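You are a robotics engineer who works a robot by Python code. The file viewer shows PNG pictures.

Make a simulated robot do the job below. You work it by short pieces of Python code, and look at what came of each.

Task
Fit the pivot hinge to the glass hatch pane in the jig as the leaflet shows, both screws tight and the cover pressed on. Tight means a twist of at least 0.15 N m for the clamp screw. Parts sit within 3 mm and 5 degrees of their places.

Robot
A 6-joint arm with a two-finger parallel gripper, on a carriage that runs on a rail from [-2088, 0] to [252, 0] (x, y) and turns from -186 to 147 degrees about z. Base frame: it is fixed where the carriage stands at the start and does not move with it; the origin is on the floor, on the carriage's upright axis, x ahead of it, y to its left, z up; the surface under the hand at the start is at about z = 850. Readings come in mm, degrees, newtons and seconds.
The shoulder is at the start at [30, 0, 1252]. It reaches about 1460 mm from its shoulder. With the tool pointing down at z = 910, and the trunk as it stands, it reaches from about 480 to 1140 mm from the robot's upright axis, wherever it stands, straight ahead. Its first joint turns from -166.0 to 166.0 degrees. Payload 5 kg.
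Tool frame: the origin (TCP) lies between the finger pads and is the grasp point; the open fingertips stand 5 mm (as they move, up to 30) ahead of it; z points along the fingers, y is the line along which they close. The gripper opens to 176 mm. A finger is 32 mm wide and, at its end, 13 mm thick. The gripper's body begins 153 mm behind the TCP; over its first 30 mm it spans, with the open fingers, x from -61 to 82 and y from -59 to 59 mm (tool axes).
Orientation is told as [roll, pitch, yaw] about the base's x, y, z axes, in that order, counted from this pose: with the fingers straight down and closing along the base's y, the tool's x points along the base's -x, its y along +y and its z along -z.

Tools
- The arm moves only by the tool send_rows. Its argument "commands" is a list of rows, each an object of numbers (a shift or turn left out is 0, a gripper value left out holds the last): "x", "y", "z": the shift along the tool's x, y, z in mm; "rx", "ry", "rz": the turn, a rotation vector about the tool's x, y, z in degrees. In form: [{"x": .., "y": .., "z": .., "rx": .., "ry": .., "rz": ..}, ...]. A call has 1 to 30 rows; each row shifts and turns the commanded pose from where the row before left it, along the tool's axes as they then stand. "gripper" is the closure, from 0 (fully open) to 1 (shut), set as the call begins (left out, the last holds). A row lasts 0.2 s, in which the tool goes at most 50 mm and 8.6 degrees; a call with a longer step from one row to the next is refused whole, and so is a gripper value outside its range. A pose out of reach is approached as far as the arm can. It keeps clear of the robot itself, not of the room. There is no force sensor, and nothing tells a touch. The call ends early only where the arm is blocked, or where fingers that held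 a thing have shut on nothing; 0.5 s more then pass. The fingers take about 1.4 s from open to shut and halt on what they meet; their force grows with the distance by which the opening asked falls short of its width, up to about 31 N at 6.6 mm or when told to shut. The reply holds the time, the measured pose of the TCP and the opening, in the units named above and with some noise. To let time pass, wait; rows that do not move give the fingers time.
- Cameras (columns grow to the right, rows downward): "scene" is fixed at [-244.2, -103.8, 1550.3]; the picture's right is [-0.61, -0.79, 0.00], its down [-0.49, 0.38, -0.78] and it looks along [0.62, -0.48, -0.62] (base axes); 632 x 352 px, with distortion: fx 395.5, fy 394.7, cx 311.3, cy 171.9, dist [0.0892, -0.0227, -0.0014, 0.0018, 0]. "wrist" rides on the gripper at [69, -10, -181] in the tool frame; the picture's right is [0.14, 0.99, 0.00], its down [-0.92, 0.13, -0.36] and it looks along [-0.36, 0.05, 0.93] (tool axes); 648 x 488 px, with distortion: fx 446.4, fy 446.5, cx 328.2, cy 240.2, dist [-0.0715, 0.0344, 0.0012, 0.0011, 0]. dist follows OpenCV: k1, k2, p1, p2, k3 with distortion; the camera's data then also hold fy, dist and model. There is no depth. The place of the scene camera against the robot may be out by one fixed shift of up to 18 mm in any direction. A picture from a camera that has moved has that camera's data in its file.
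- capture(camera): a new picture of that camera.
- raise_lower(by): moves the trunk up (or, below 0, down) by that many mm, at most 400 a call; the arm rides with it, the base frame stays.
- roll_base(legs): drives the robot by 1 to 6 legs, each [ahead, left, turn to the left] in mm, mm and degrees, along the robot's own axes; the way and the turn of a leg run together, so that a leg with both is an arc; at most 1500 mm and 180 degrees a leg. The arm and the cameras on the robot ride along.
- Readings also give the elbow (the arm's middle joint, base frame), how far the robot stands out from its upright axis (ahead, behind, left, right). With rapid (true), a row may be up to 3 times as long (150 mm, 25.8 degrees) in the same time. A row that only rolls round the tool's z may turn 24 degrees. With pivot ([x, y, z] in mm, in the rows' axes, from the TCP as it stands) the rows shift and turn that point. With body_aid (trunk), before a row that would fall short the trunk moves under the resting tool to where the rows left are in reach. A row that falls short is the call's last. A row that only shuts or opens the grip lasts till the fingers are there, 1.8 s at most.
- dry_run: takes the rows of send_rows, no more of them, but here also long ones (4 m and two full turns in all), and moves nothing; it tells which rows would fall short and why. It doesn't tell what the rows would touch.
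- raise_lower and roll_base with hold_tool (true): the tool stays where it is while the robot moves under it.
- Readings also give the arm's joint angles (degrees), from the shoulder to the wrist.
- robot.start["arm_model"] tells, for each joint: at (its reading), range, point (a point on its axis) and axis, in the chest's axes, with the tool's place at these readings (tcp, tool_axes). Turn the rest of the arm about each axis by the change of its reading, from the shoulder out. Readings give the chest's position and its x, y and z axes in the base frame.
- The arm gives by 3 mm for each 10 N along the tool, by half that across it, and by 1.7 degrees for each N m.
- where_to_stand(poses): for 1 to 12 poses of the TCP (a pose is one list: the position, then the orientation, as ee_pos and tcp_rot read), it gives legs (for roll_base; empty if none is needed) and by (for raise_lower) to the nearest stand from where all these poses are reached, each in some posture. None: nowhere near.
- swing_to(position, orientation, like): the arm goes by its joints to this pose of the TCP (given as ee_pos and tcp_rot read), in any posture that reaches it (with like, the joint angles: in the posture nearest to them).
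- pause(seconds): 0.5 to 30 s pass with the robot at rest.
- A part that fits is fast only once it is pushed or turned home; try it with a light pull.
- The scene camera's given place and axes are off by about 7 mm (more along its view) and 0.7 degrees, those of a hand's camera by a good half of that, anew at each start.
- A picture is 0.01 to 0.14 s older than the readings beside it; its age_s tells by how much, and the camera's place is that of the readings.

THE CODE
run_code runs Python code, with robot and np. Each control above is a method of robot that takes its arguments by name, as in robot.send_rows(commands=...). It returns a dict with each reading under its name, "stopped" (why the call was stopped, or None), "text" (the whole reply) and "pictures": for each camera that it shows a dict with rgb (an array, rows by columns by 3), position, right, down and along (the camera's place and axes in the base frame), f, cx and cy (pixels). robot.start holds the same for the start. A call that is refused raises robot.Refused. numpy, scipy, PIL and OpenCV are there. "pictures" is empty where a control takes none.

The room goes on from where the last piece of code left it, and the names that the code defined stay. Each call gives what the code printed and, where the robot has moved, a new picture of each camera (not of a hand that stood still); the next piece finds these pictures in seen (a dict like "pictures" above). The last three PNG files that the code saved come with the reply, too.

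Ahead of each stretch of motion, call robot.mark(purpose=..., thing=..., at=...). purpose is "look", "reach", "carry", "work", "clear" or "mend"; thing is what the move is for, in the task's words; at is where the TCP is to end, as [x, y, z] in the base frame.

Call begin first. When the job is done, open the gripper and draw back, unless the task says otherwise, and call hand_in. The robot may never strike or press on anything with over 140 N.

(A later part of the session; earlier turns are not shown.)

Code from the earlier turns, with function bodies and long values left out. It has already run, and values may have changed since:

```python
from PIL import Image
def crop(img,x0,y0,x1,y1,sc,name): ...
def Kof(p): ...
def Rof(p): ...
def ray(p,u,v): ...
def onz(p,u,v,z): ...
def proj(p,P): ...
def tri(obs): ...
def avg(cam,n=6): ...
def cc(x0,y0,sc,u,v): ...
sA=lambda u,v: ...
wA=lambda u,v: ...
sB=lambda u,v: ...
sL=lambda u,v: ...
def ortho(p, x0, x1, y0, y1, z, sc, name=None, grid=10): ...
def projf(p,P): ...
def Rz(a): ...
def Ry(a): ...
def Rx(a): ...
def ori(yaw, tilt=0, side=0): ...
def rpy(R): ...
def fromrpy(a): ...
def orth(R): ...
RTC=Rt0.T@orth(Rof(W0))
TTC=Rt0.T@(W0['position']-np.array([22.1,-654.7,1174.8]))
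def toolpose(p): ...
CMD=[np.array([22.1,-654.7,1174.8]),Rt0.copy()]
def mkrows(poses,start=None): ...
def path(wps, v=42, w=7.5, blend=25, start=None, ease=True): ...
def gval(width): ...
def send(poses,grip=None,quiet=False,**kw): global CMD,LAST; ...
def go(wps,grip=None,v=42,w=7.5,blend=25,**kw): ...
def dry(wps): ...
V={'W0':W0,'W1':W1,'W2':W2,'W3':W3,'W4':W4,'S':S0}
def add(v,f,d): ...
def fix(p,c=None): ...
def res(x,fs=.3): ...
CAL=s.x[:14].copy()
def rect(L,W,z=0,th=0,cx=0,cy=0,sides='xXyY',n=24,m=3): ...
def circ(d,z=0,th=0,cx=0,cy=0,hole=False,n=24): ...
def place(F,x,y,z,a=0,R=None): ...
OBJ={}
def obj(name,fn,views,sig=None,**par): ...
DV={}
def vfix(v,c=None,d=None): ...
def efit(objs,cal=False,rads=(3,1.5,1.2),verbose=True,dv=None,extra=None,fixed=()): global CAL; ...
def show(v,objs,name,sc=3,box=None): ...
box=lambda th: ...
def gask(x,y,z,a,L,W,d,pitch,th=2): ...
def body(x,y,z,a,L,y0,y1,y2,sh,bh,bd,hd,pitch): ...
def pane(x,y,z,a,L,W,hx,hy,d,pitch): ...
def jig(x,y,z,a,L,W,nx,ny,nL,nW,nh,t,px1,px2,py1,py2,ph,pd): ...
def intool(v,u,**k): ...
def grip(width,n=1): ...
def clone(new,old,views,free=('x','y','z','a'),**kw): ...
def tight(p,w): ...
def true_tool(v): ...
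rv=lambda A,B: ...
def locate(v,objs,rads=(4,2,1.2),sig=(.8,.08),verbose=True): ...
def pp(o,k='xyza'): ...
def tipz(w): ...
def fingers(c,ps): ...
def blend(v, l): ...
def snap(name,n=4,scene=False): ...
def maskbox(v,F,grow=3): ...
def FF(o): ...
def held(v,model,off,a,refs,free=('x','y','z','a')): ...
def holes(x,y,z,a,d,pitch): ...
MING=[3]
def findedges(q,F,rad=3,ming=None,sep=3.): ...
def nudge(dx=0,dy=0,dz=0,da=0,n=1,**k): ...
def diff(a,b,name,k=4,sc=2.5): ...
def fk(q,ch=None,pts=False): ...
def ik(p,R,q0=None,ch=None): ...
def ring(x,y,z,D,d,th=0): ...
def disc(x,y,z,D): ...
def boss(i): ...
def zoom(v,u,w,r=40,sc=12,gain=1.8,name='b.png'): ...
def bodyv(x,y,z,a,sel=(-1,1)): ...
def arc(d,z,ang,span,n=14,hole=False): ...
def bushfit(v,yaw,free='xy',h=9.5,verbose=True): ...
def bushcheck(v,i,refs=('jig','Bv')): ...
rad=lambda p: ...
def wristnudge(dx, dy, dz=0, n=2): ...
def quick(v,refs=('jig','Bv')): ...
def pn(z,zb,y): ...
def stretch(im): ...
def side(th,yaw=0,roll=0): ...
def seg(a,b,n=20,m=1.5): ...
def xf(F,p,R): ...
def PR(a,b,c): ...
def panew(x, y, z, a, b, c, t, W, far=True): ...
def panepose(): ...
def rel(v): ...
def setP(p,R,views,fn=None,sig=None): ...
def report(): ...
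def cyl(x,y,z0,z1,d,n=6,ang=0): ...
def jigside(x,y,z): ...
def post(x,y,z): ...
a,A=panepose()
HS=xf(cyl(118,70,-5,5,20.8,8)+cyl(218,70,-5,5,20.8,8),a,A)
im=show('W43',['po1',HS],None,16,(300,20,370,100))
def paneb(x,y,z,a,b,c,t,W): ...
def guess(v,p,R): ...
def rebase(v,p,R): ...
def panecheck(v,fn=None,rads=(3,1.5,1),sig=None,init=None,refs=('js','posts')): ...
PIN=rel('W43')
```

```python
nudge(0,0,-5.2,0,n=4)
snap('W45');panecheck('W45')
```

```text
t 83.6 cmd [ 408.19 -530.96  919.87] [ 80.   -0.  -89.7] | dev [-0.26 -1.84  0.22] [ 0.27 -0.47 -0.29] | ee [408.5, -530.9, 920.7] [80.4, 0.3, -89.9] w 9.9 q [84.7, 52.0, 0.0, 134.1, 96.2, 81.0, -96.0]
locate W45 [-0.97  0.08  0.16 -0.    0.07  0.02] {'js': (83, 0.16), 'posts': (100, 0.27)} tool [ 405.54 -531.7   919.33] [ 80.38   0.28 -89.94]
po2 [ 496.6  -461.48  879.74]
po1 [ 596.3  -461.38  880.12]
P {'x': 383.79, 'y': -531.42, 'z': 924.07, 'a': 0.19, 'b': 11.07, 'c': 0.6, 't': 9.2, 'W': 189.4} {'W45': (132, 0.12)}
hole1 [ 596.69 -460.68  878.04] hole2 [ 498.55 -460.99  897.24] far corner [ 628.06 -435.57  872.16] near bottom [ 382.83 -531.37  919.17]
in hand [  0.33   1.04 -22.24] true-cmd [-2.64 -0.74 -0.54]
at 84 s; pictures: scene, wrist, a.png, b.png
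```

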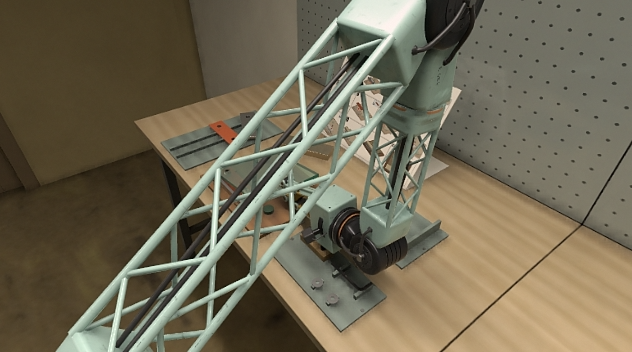

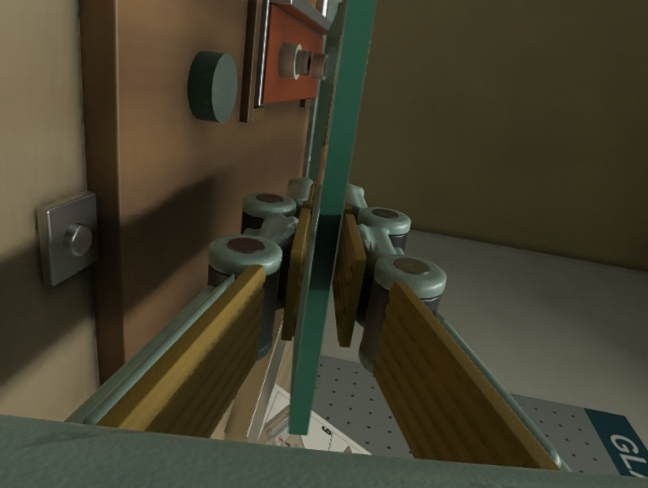

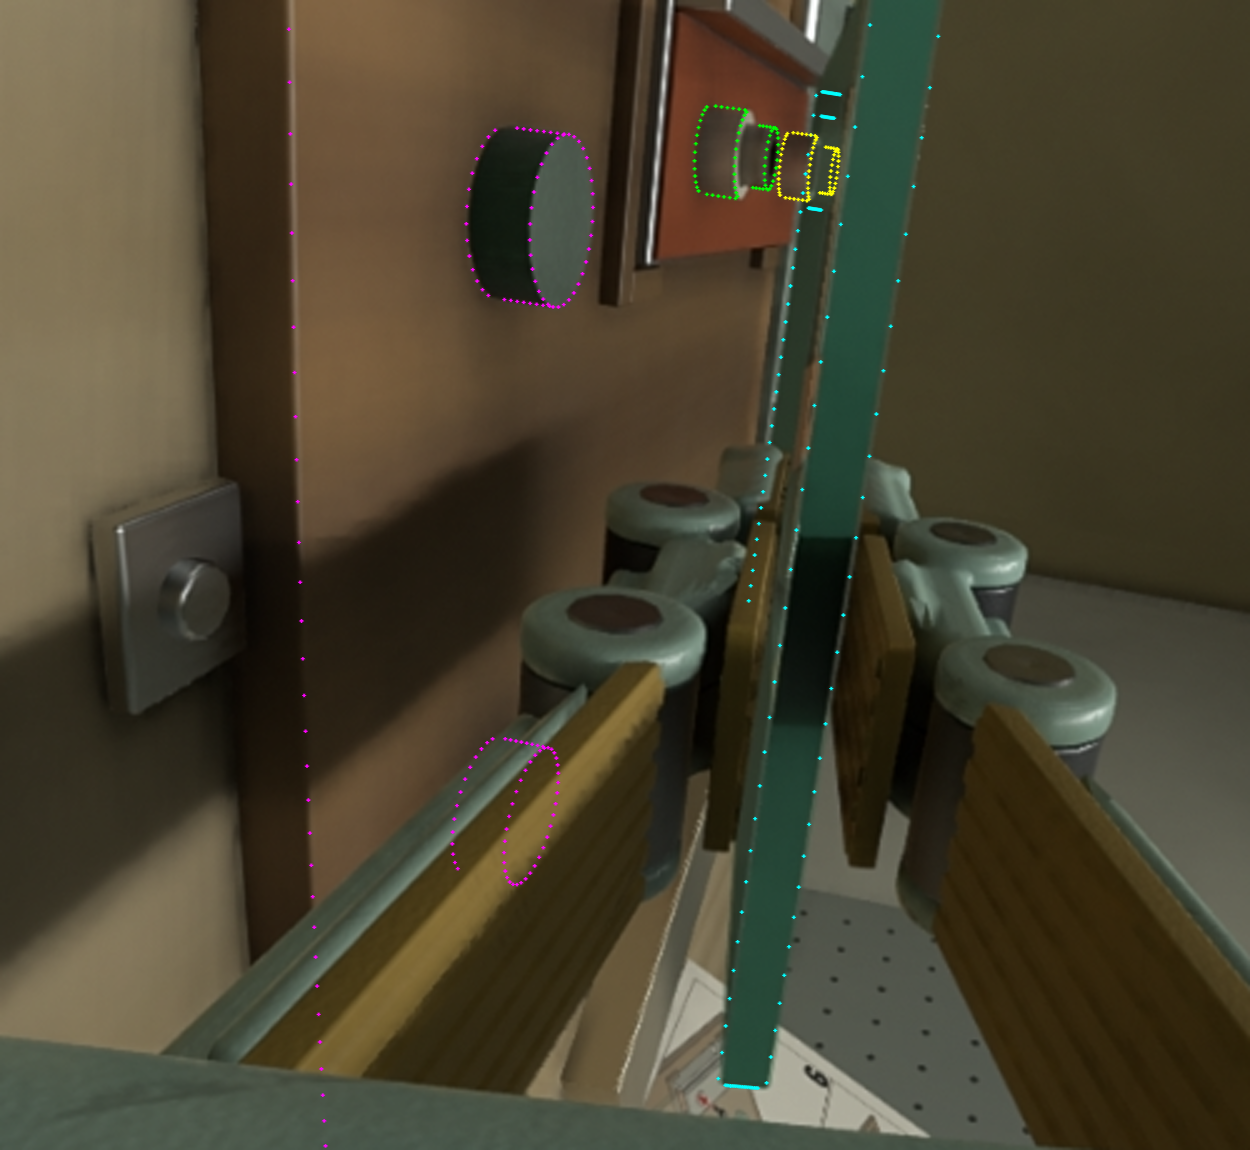

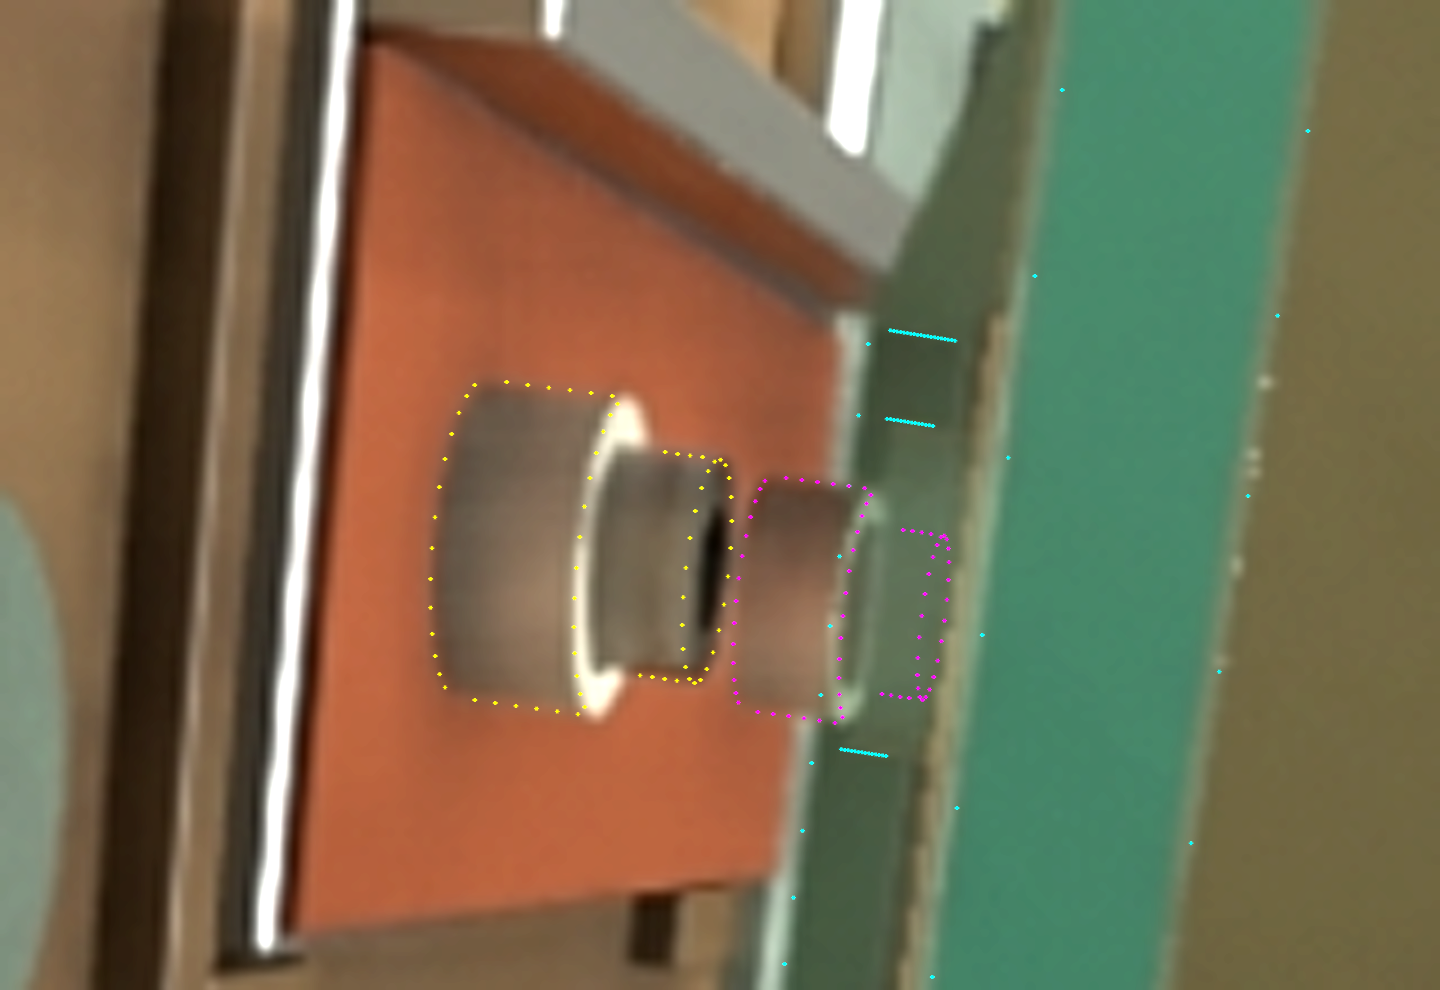

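```python
nudge(-.5,-.5,-1.0,0,n=3)
snap('W46');panecheck('W46')
```

```text
t 84.5 cmd [ 407.69 -531.46  918.87] [ 80.   -0.  -89.7] | dev [-0.95 -0.84  0.56] [ 0.19 -0.29 -0.31] | ee [407.1, -531.3, 919.3] [80.4, 0.1, -90.0] w 9.9 q [84.8, 52.1, 0.0, 134.1, 96.2, 80.9, -96.0]
locate W46 [-0.43 -0.58 -0.4   0.01 -0.05  0.02] {'js': (82, 0.17), 'posts': (98, 0.28)} tool [ 404.83 -532.3   918.13] [ 80.38   0.17 -89.99]
po2 [ 496.6  -461.48  879.75]
po1 [ 596.3  -461.55  879.77]
P {'x': 383.08, 'y': -532.01, 'z': 922.82, 'a': 0.13, 'b': 10.9, 'c': 0.51, 't': 9.2, 'W': 189.4} {'W46': (128, 0.13)}
hole1 [ 596.17 -461.5   877.3 ] hole2 [ 497.97 -461.71  896.21] far corner [ 627.58 -436.43  871.47] near bottom [ 382.14 -531.97  917.91]
in hand [  0.31   0.98 -22.23] true-cmd [-2.85 -0.84 -0.74]
at 85 s; pictures: scene, wrist, a.png, b.png
```

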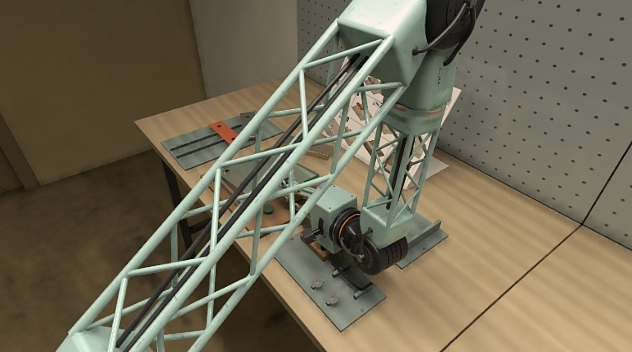

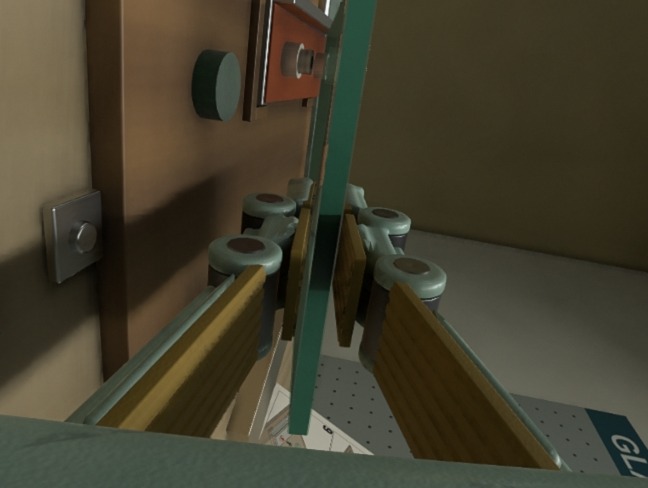

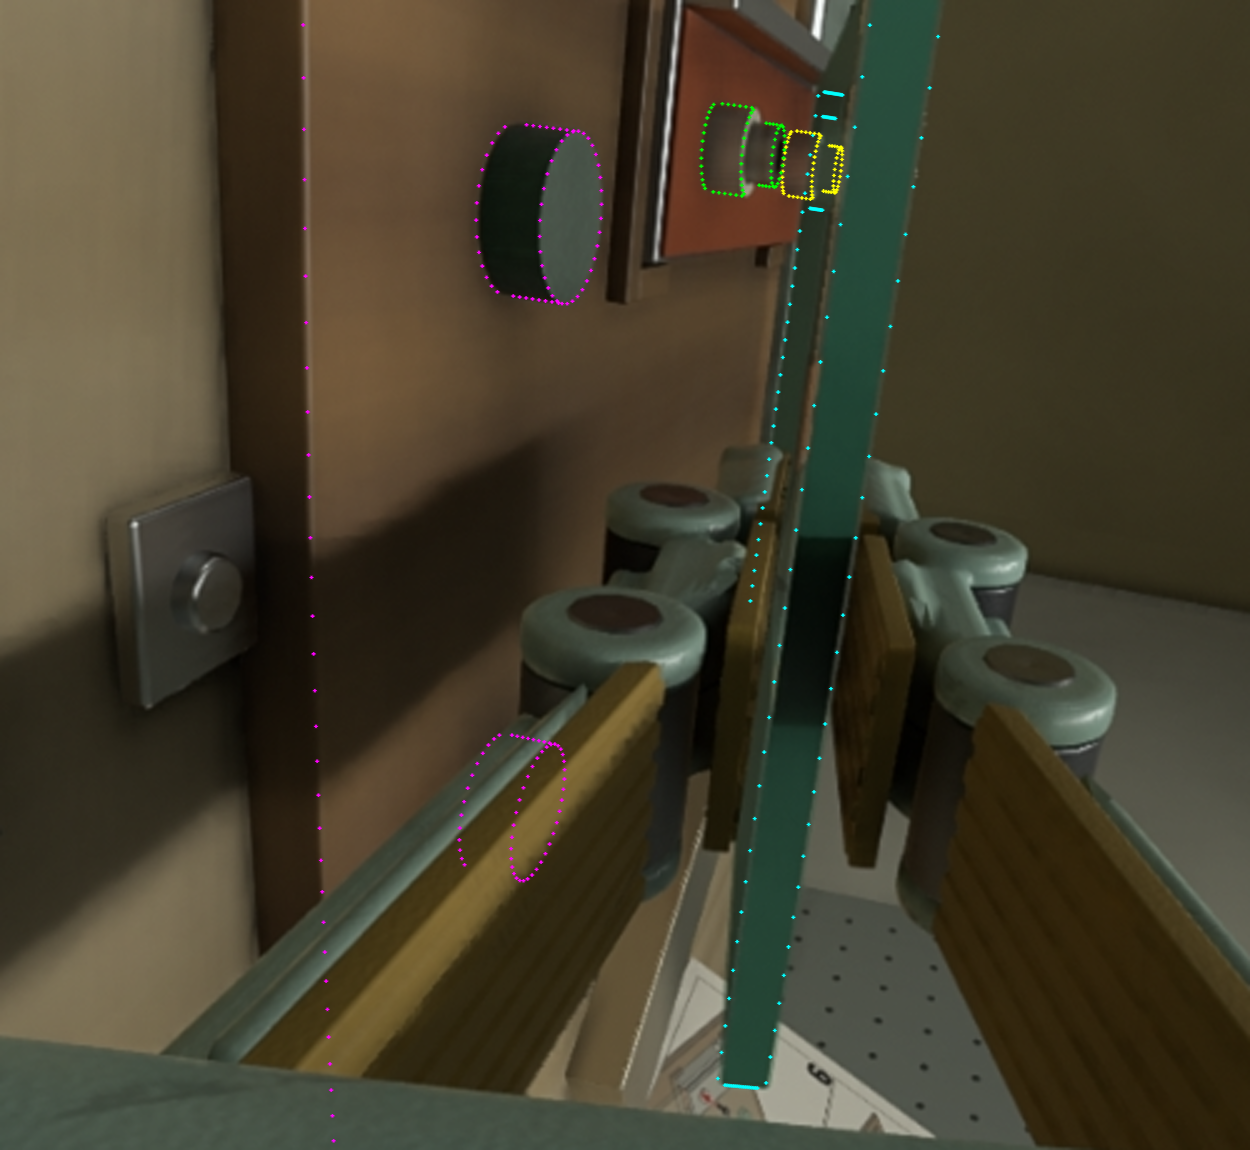

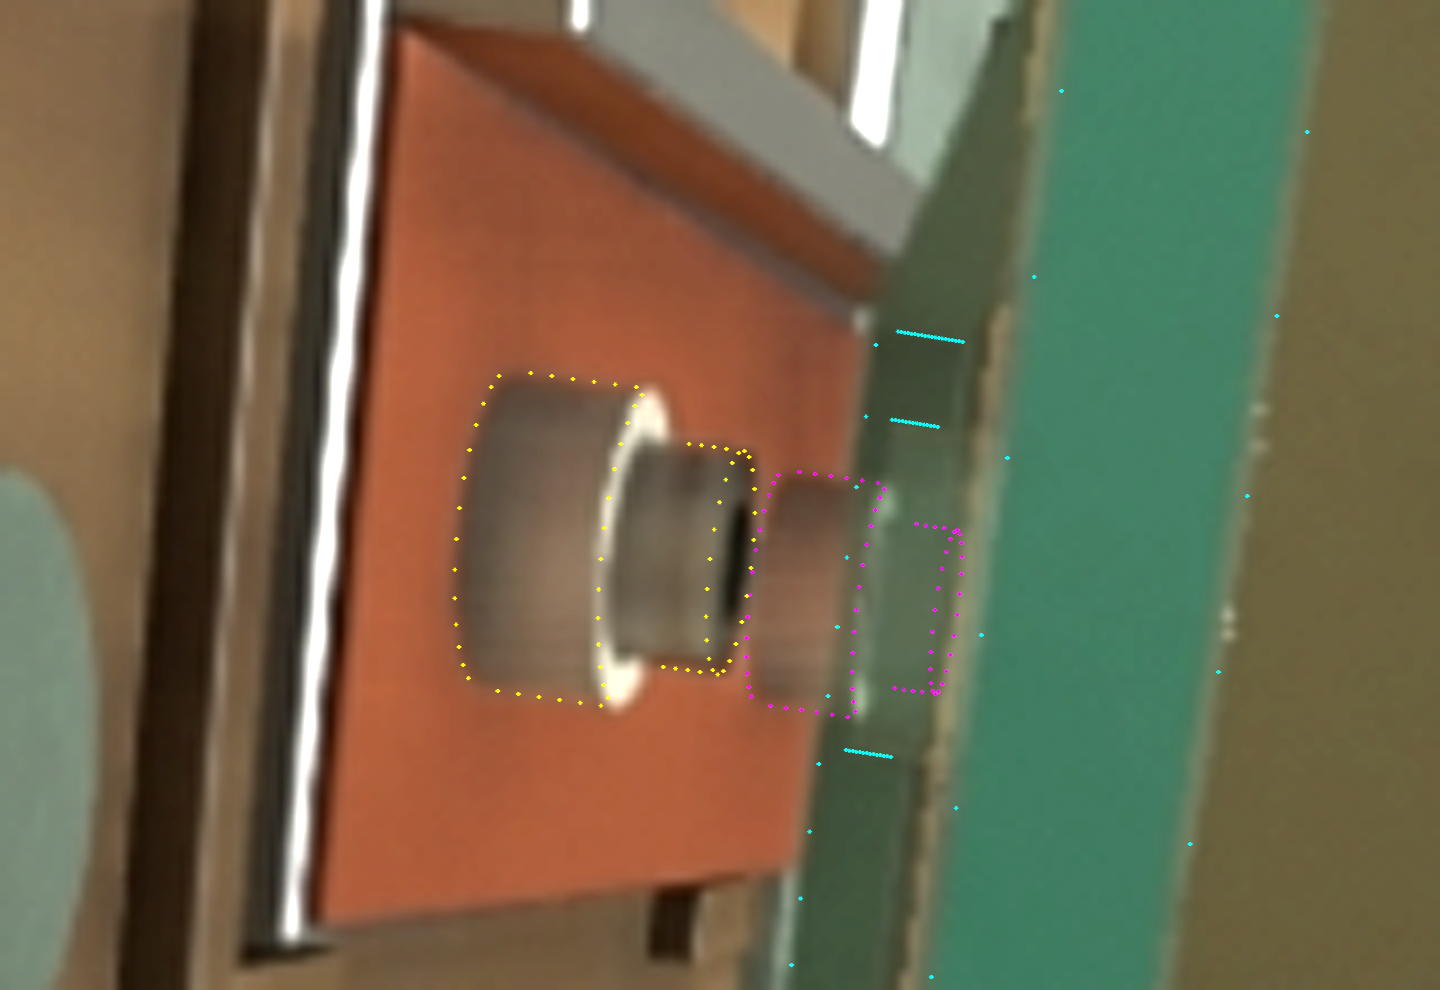

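```python
FP=np.array([627.6,870.6]);DOFF=np.array([2.85,0,.74]);YP=-531.3
def lid(th,be,d,w,dx=0):
    t=np.array([np.cos(np.radians(th)),-np.sin(np.radians(th))]);n=np.array([-t[1],t[0]])
    E=FP+250*np.array([-np.cos(np.radians(be)),np.sin(np.radians(be))]);e=-min(2.3,max(0,d-40)*np.tan(np.radians(max(0,th-be))))
    tip=E-e*n+d*t;c=tip-tipz(w)*t+w/2*n
    info=dict(tipout=(tip-13*n)[1],kn=(tip-42*t-19*n)[1]-10,kn2=(tip-93*t-20.2*n)[1]-11,body=(c-153*t-59*n)[1],upper=(tip+w*n-E)@[np.sin(np.radians(be)),np.cos(np.radians(be))]-10)
    return np.array([c[0]+dx,YP,c[1]])+DOFF,side(th,.2),{k:round(float(v),1) for k,v in info.items()}
for a in[(10,10.9,49.2,10),(17,9.3,50.5,20),(28,8,51,31),(30,7.4,18,31),(30,2.7,18,31)]: print(a,lid(*a)[0],lid(*a)[2])
def lidmove(a,b,n,**k):
    return send([lid(*(np.array(a)+(np.array(b)-np.array(a))*i/n))[:2] for i in range(1,n+1)],**k)
lidmove((10,9.5,50.5,20),(17,9.3,50.5,20),4,grip=gval(20))
snap('W47')
crop(V['W47']['rgb'],0,0,648,488,2.5,'a.png')
```

```text
(10, 10.9, 49.2, 10) [ 407.64 -531.3   919.69] {'tipout': 896.5, 'kn': 887.9, 'kn2': 894.6, 'body': 887.4, 'upper': 0.8}
(17, 9.3, 50.5, 20) [ 408.28 -531.3   916.18] {'tipout': 885.2, 'kn': 881.7, 'kn2': 894.5, 'body': 903.7, 'upper': 4.5}
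(28, 8, 51, 31) [ 410.35 -531.3   911.69] {'tipout': 872.0, 'kn': 876.4, 'kn2': 898.3, 'body': 930.7, 'upper': 3.8}
(30, 7.4, 18, 31) [ 380.45 -531.3   922.64] {'tipout': 882.5, 'kn': 888.3, 'kn2': 911.8, 'body': 947.3, 'upper': 11.7}
(30, 2.7, 18, 31) [ 378.65 -531.3   902.22] {'tipout': 862.1, 'kn': 867.9, 'kn2': 891.4, 'body': 926.9, 'upper': 9.3}
t 85.6 cmd [ 408.28 -531.3   916.18] [ 73.    0.  -89.8] | dev [-0.77 -0.96  0.53] [ 0.37 -0.5  -0.14] | ee [407.3, -532.3, 915.9] [73.4, 0.3, -89.8] w 20.4 q [83.7, 48.4, 0.0, 134.6, 96.8, 73.8, -92.7]
at 86 s; pictures: scene, wrist, a.png
```

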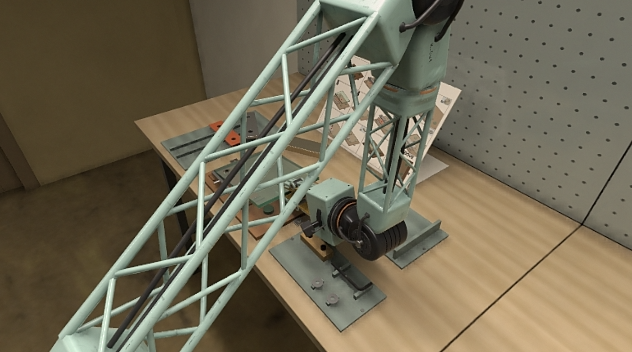

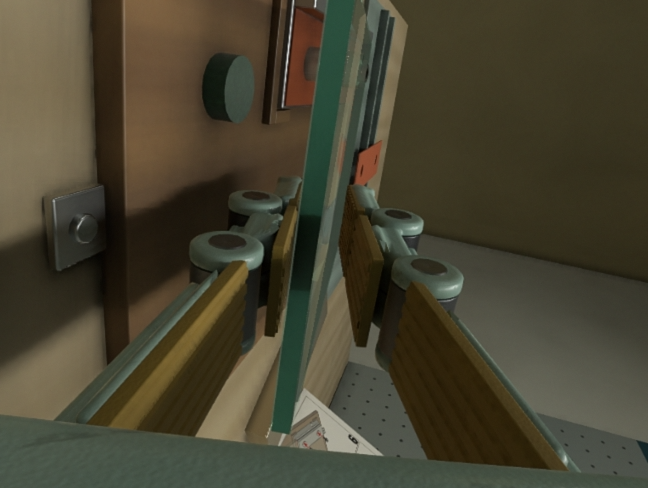

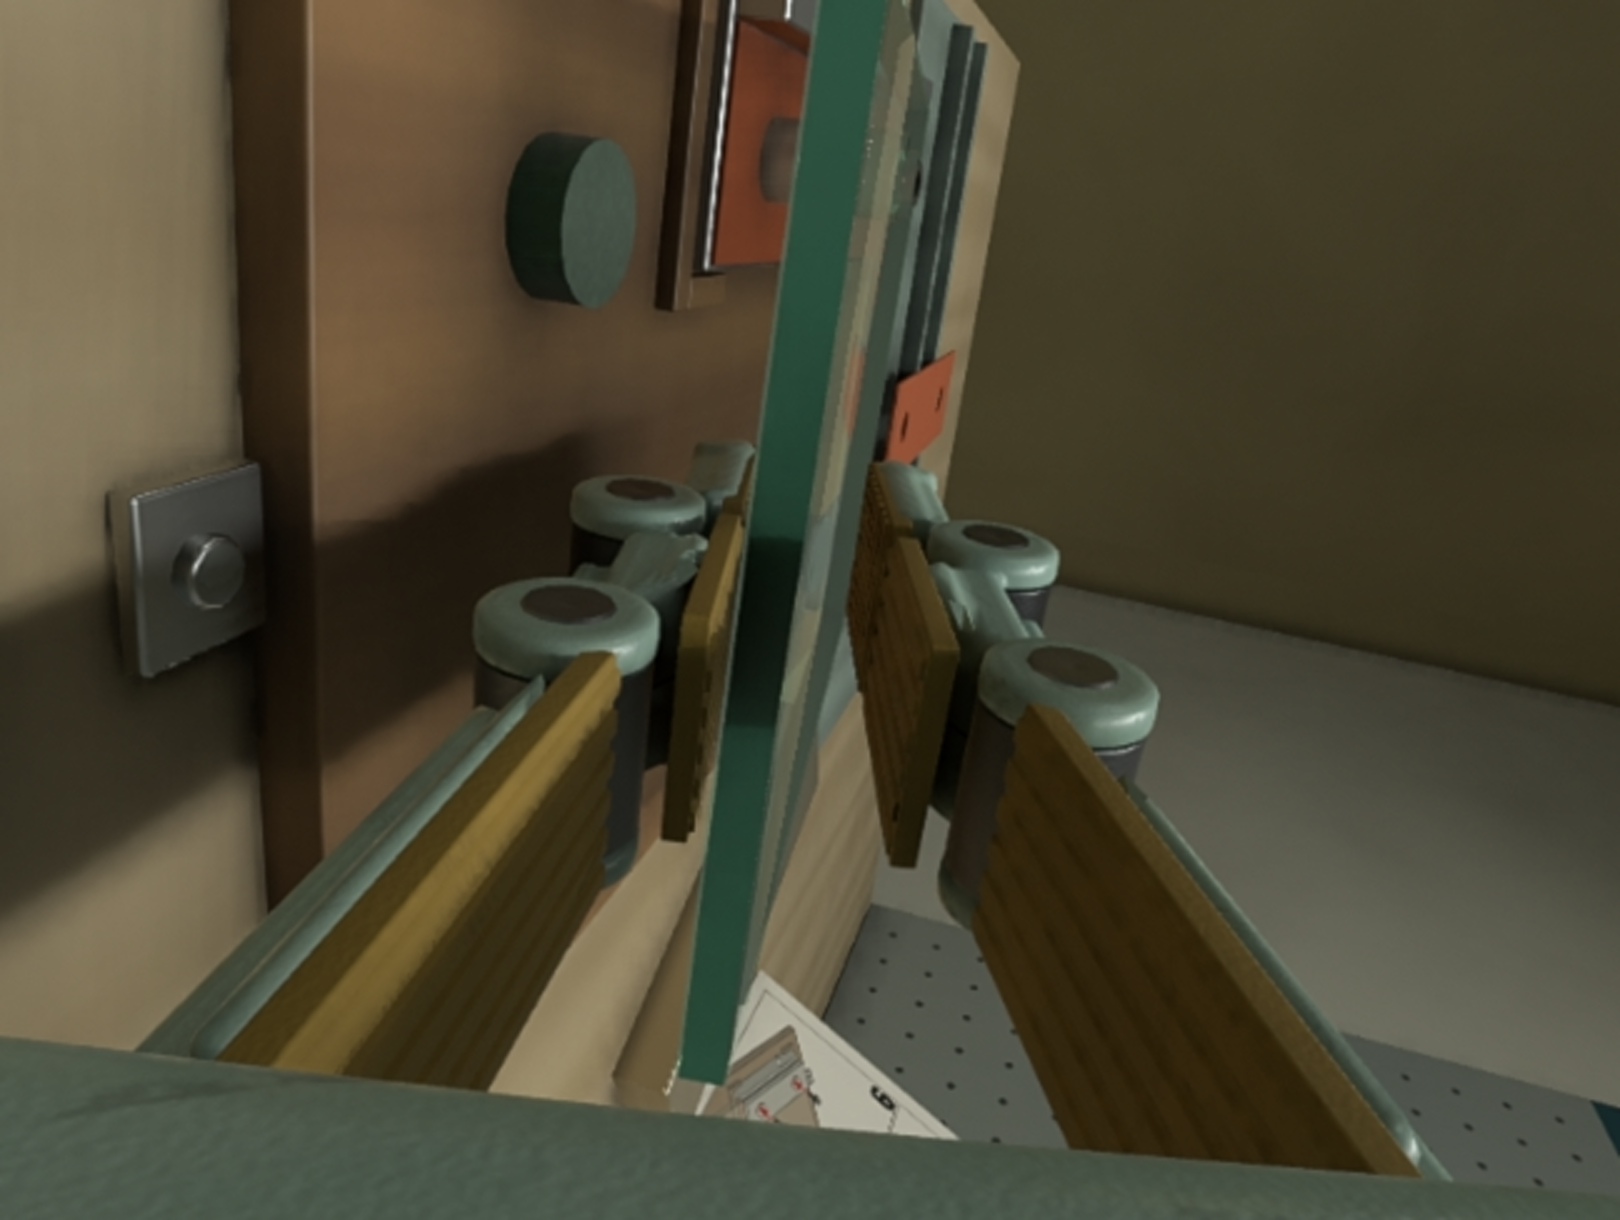

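```python
ks=[np.array(a,float) for a in[(17,8,51,31),(29,8,51,31),(30,7.6,22,31)]]
ps=[lid(*(ks[0]+(ks[1]-ks[0])*i/4))[:2] for i in range(1,5)]+[lid(*(ks[1]+(ks[2]-ks[1])*i/8))[:2] for i in range(1,9)]
send(ps,grip=gval(31))
snap('W48',scene=True)
crop(V['W48']['rgb'],0,0,648,488,2.5,'a.png');crop(np.clip(V['W48']['rgbf']*1.8,0,255).astype(np.uint8),270,0,430,130,9,'b.png')
```

```text
t 88.5 cmd [ 384.03 -531.3   921.5 ] [ 60.   -0.  -89.8] | dev [ 0.49 -1.87 -1.74] [ 0.13 -0.16 -0.18] | ee [384.2, -531.9, 919.7] [60.2, 0.1, -89.8] w 31.9 q [83.0, 40.3, 0.0, 135.1, 94.1, 59.6, -84.5]
at 88 s; pictures: scene, wrist, a.png, b.png
```

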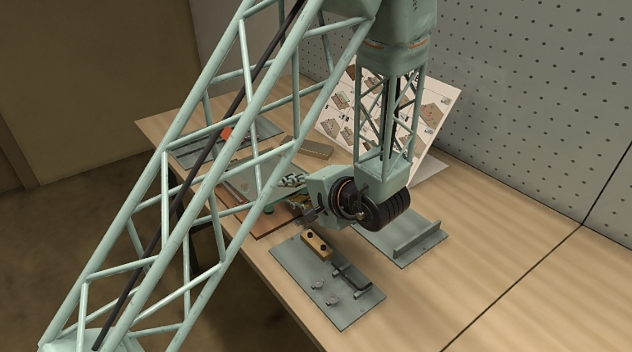

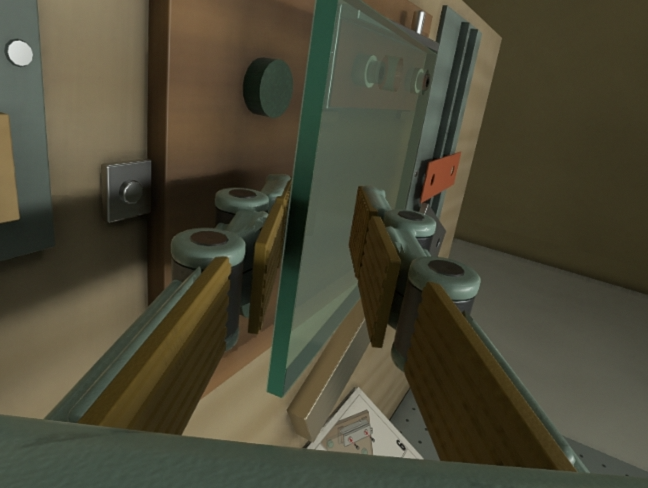

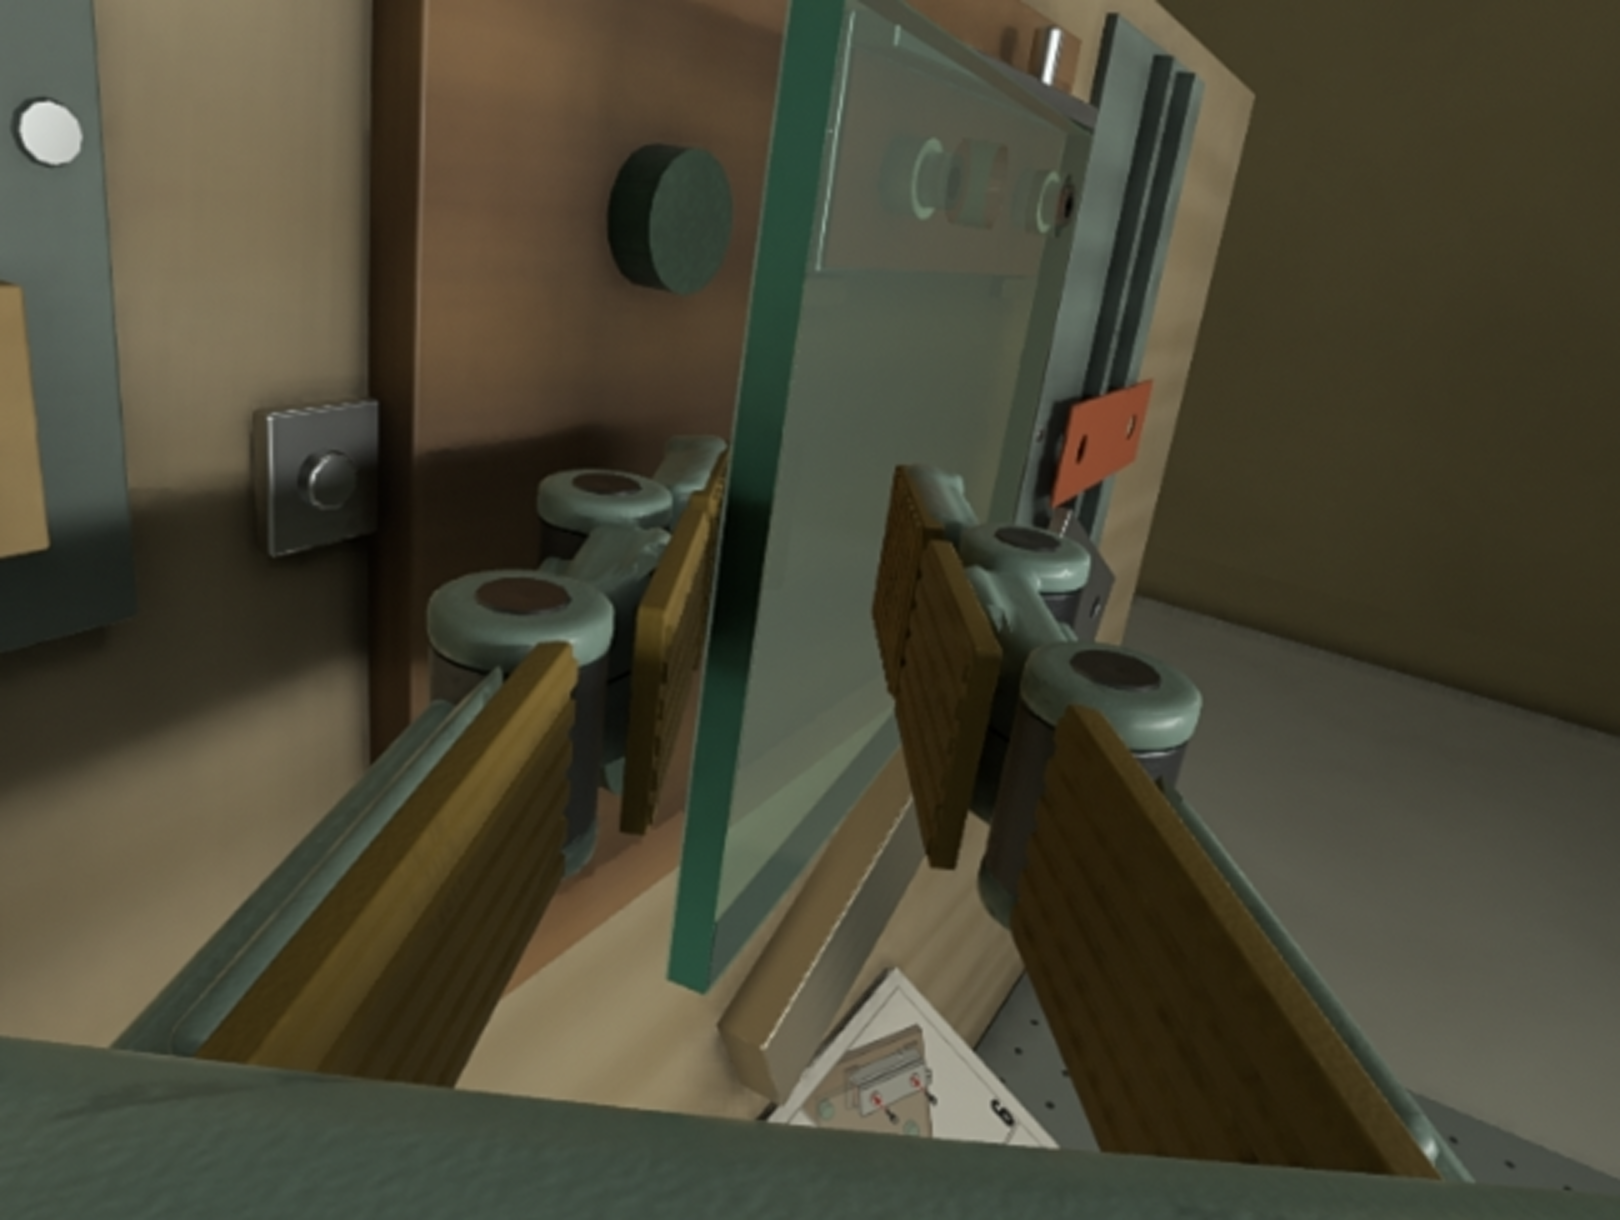

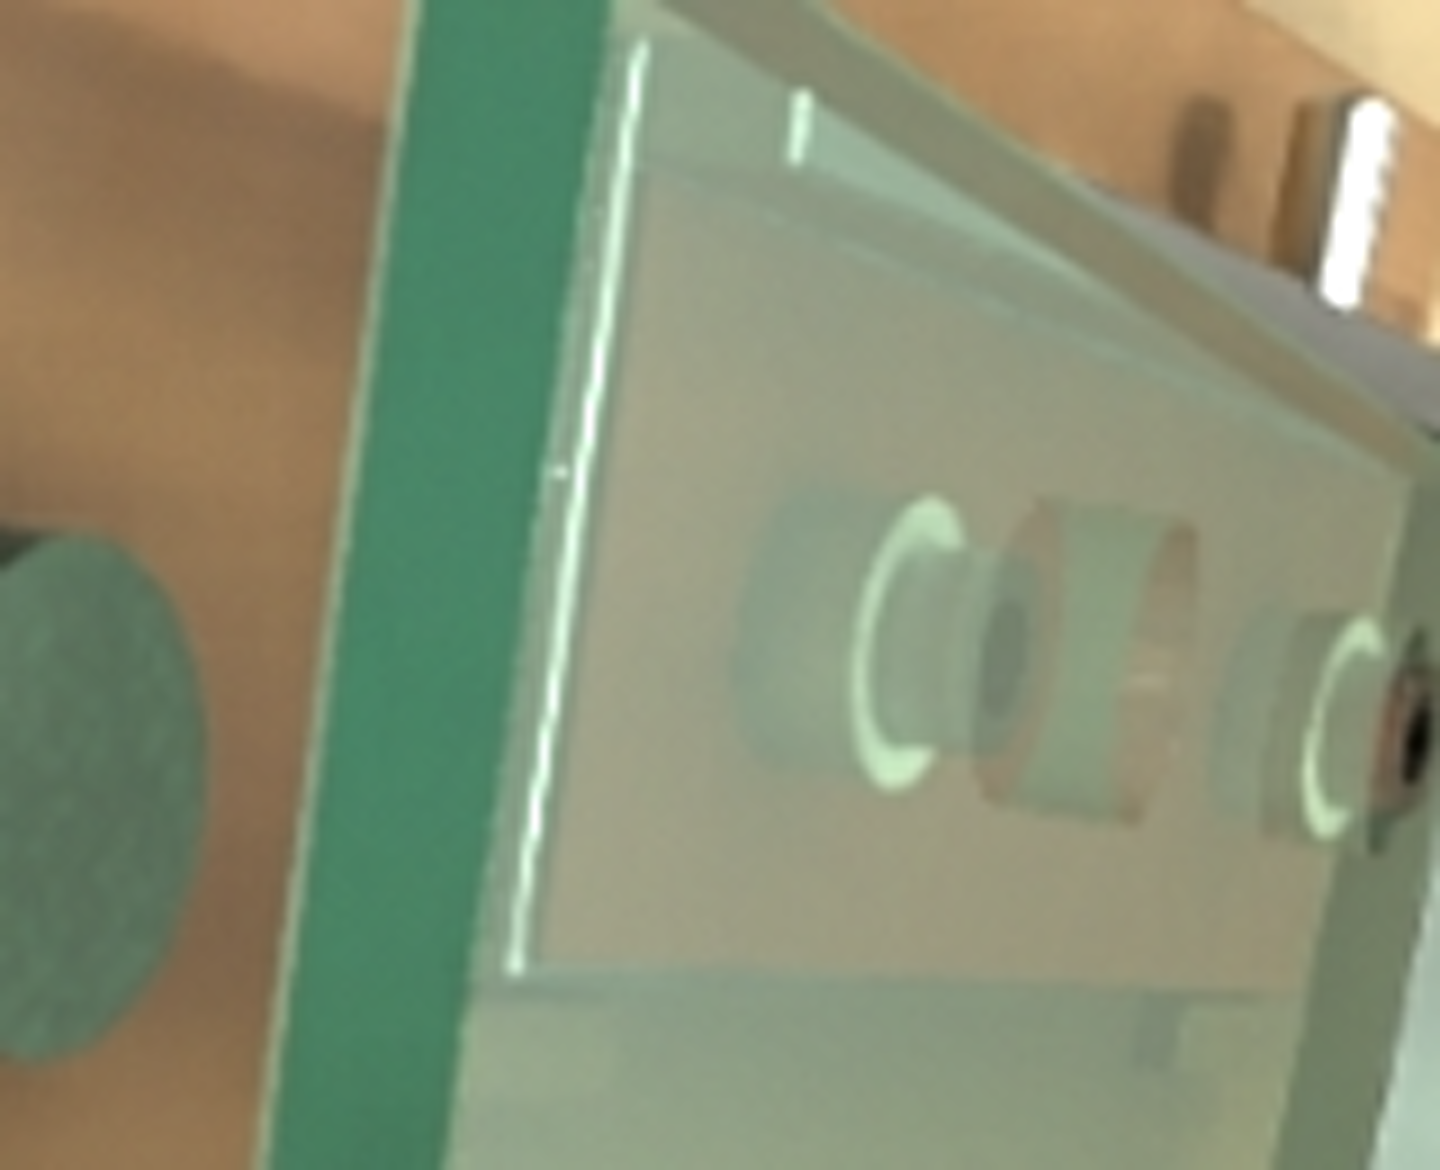

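```python
def panet(x,y,z,a,b,c,t,W):
    h=t/2;w=W/2
    F=[seg([0,-w,h],[0,w,h],30),seg([0,-w,-h],[0,w,-h],30),seg([0,-w,-h],[0,-w,h],14)]
    F+=[seg([0,94.8,4.8],[250,94.8,4.8],30),seg([249.6,w,4.9],[249.6,-w,4.9],30),seg([0,-94.7,4.8],[250,-94.7,4.8],30)]+cyl(118,70,-5,5,20.8,10,2)+[place([arc(20.8,5,0,70),arc(20.8,-5,0,70),arc(20.8,5,180,70)],118,70,0)]
    return xf(F,[x,y,z],PR(a,b,c))
def bring(x,y,z): return place([arc(20,0,180,115,30),arc(14.3,0,180,70,14)],x,y,z)
def lidcheck(v,be):
    if not V[v].get('reb'):
        p,R=toolpose(V[v]);rebase(v,p+[-1.7,0,-.5],R);V[v]['reb']=1
    m=V[v]['mask'];k=m.copy();k[:,298:]=1;k[240:,200:]=1;V[v]['mask']=k
    locate(v,['js','tray1'],rads=(7,4,2,1.2),sig=(.8,.08));V[v]['mask']=m
    obj('P',panet,[v],sig=dict(W=0,t=0),x=627.6-250*np.cos(np.radians(be))+.6,y=-531.8,z=875.5+250*np.sin(np.radians(be)),a=0,b=be,c=.5,t=9.2,W=189.4);MING[0]=1.2
    efit(['P'],rads=(5,3,1.5,1));report()
    for n,c in(('po2',(496.6,-461.5)),('po1',(596.3,-461.25))):
        obj(n,bring,[v],sig=dict(z=0),x=c[0],y=c[1],z=879.9);efit([n],rads=(1.5,1),verbose=False);print(n,pp(n,'xyz'))
    MING[0]=3;print('in hand',rel(v)[0],'true-cmd',true_tool(v)[0]-CMD[0])
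    show(v,['P','js','tray1'],'a.png',2.5,(0,0,500,460));im=show(v,['P','po1','po2'],None,12,(340,25,450,125));Image.fromarray(np.clip((im-50.)*3,0,255).astype(np.uint8)).save('b.png')
lidcheck('W48',7.4)
```

```text
locate W48 [-0.33  0.14 -0.15  0.01 -0.03 -0.05] {'js': (80, 0.18), 'tray1': (37, 0.18)} tool [ 382.31 -532.53  919.16] [ 60.2    0.14 -89.98]
P {'x': 377.76, 'y': -528.88, 'z': 908.05, 'a': -1.08, 'b': 7.45, 'c': 0.18, 't': 9.2, 'W': 189.4} {'W48': (179, 0.19)}
hole1 [ 594.58 -462.93  875.06] hole2 [ 495.44 -461.07  888.02] far corner [ 626.79 -438.53  870.99] near bottom [ 377.12 -528.86  903.09]
po2 [ 495.3  -461.49  879.9 ]
po1 [ 594.76 -461.81  879.9 ]
in hand [  3.62 -11.91   1.58] true-cmd [-1.72 -1.23 -2.34]
at 88 s; pictures: a.png, b.png
```

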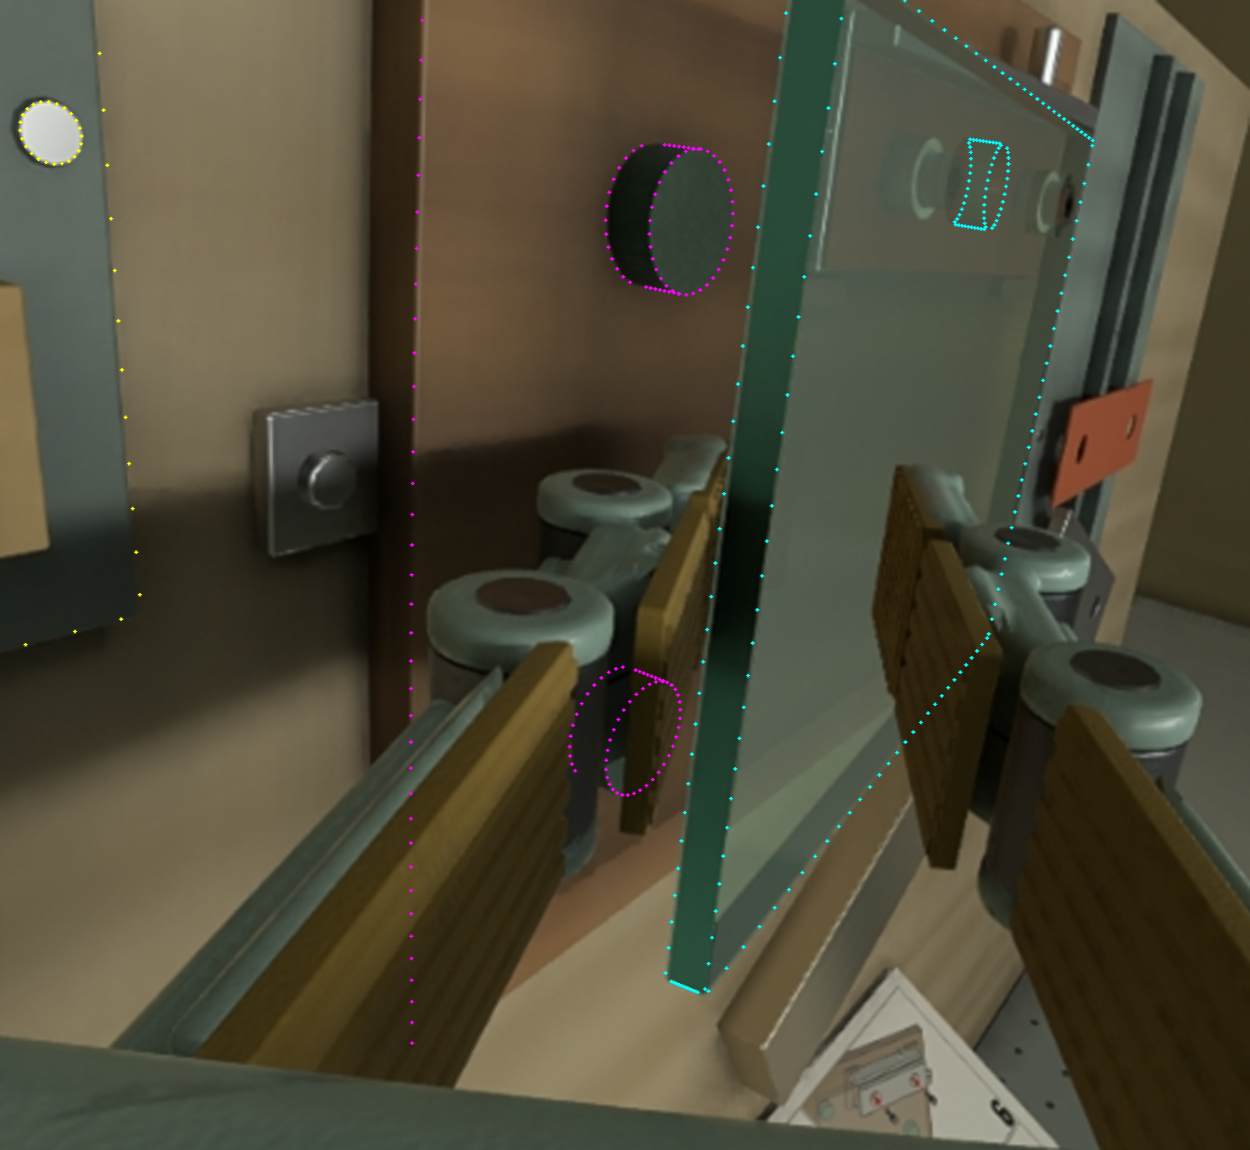

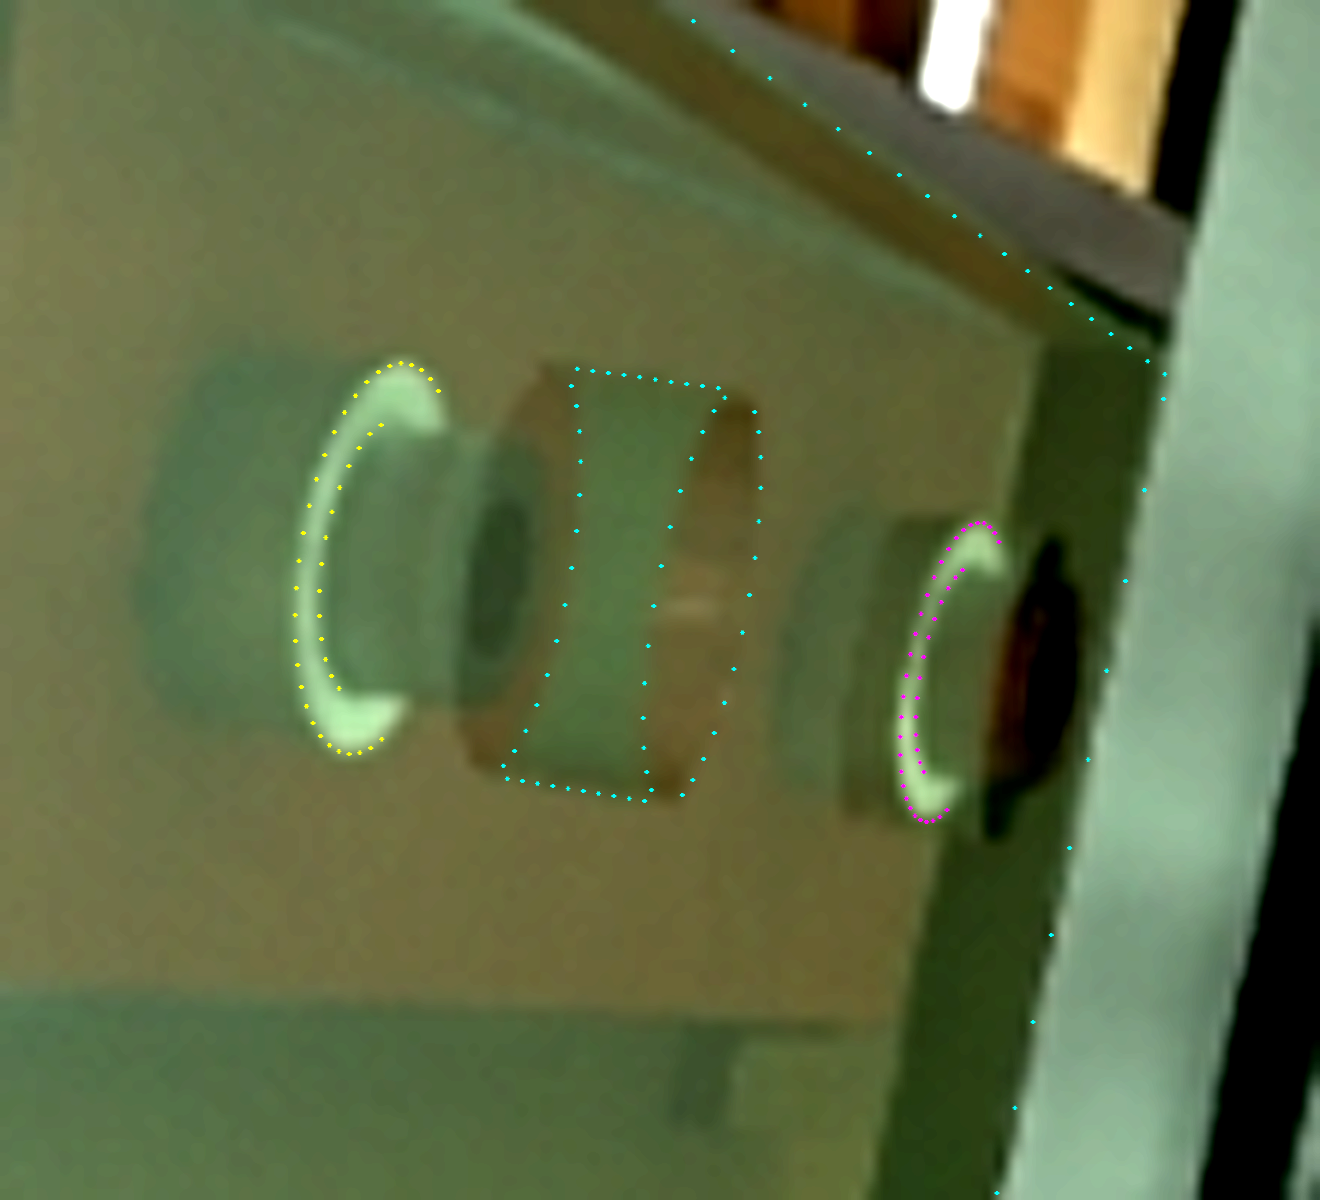

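```python
FP=np.array([625.0,870.6]);DOFF=np.array([1.72,0,2.34])
print(lid(30,7.45,26,31.5)[0]-CMD[0])
DOFF-=lid(30,7.45,26,31.5)[0]-CMD[0]
ps=[]
for i in range(1,8):
    f=i/7;p,R,info=lid(30-3*f,7.45-(7.45-3.4)*f,26,31.5);ps.append((p+np.array([.6,-1.0,0])*min(1,2*f),R))
print(info)
send(ps);snap('W49',scene=True);lidcheck('W49',3.5)
```

```text
[-0.26  0.   -0.81]
{'tipout': 862.0, 'kn': 865.8, 'kn2': 886.8, 'body': 917.9, 'upper': 8.5}
t 90.1 cmd [ 382.15 -532.3   904.15] [ 63.   -0.  -89.8] | dev [ 0.6  -1.94 -0.2 ] [ 0.26 -0.14 -0.01] | ee [382.8, -534.5, 903.8] [63.1, 0.2, -89.8] w 31.9 q [84.0, 43.6, 0.0, 135.0, 95.0, 62.9, -88.2]
locate W49 [-0.43  1.24 -0.54  0.01  0.01 -0.09] {'js': (53, 0.25), 'tray1': (38, 0.19)} tool [ 380.53 -533.38  902.79] [ 63.12   0.25 -89.89]
P {'x': 377.38, 'y': -532.25, 'z': 891.41, 'a': 0.55, 'b': 3.84, 'c': 0.61, 't': 9.2, 'W': 189.4} {'W49': (161, 0.18)}
hole1 [ 593.92 -460.13  872.57] hole2 [ 494.15 -461.08  879.27] far corner [ 625.63 -434.82  870.7 ] near bottom [ 377.04 -532.2   886.42]
po2 [ 495.28 -461.33  879.9 ]
po1 [ 594.86 -461.4   879.9 ]
in hand [  1.08 -11.58   2.34] true-cmd [-1.62 -1.08 -1.36]
at 90 s; pictures: scene, wrist, a.png, b.png
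```

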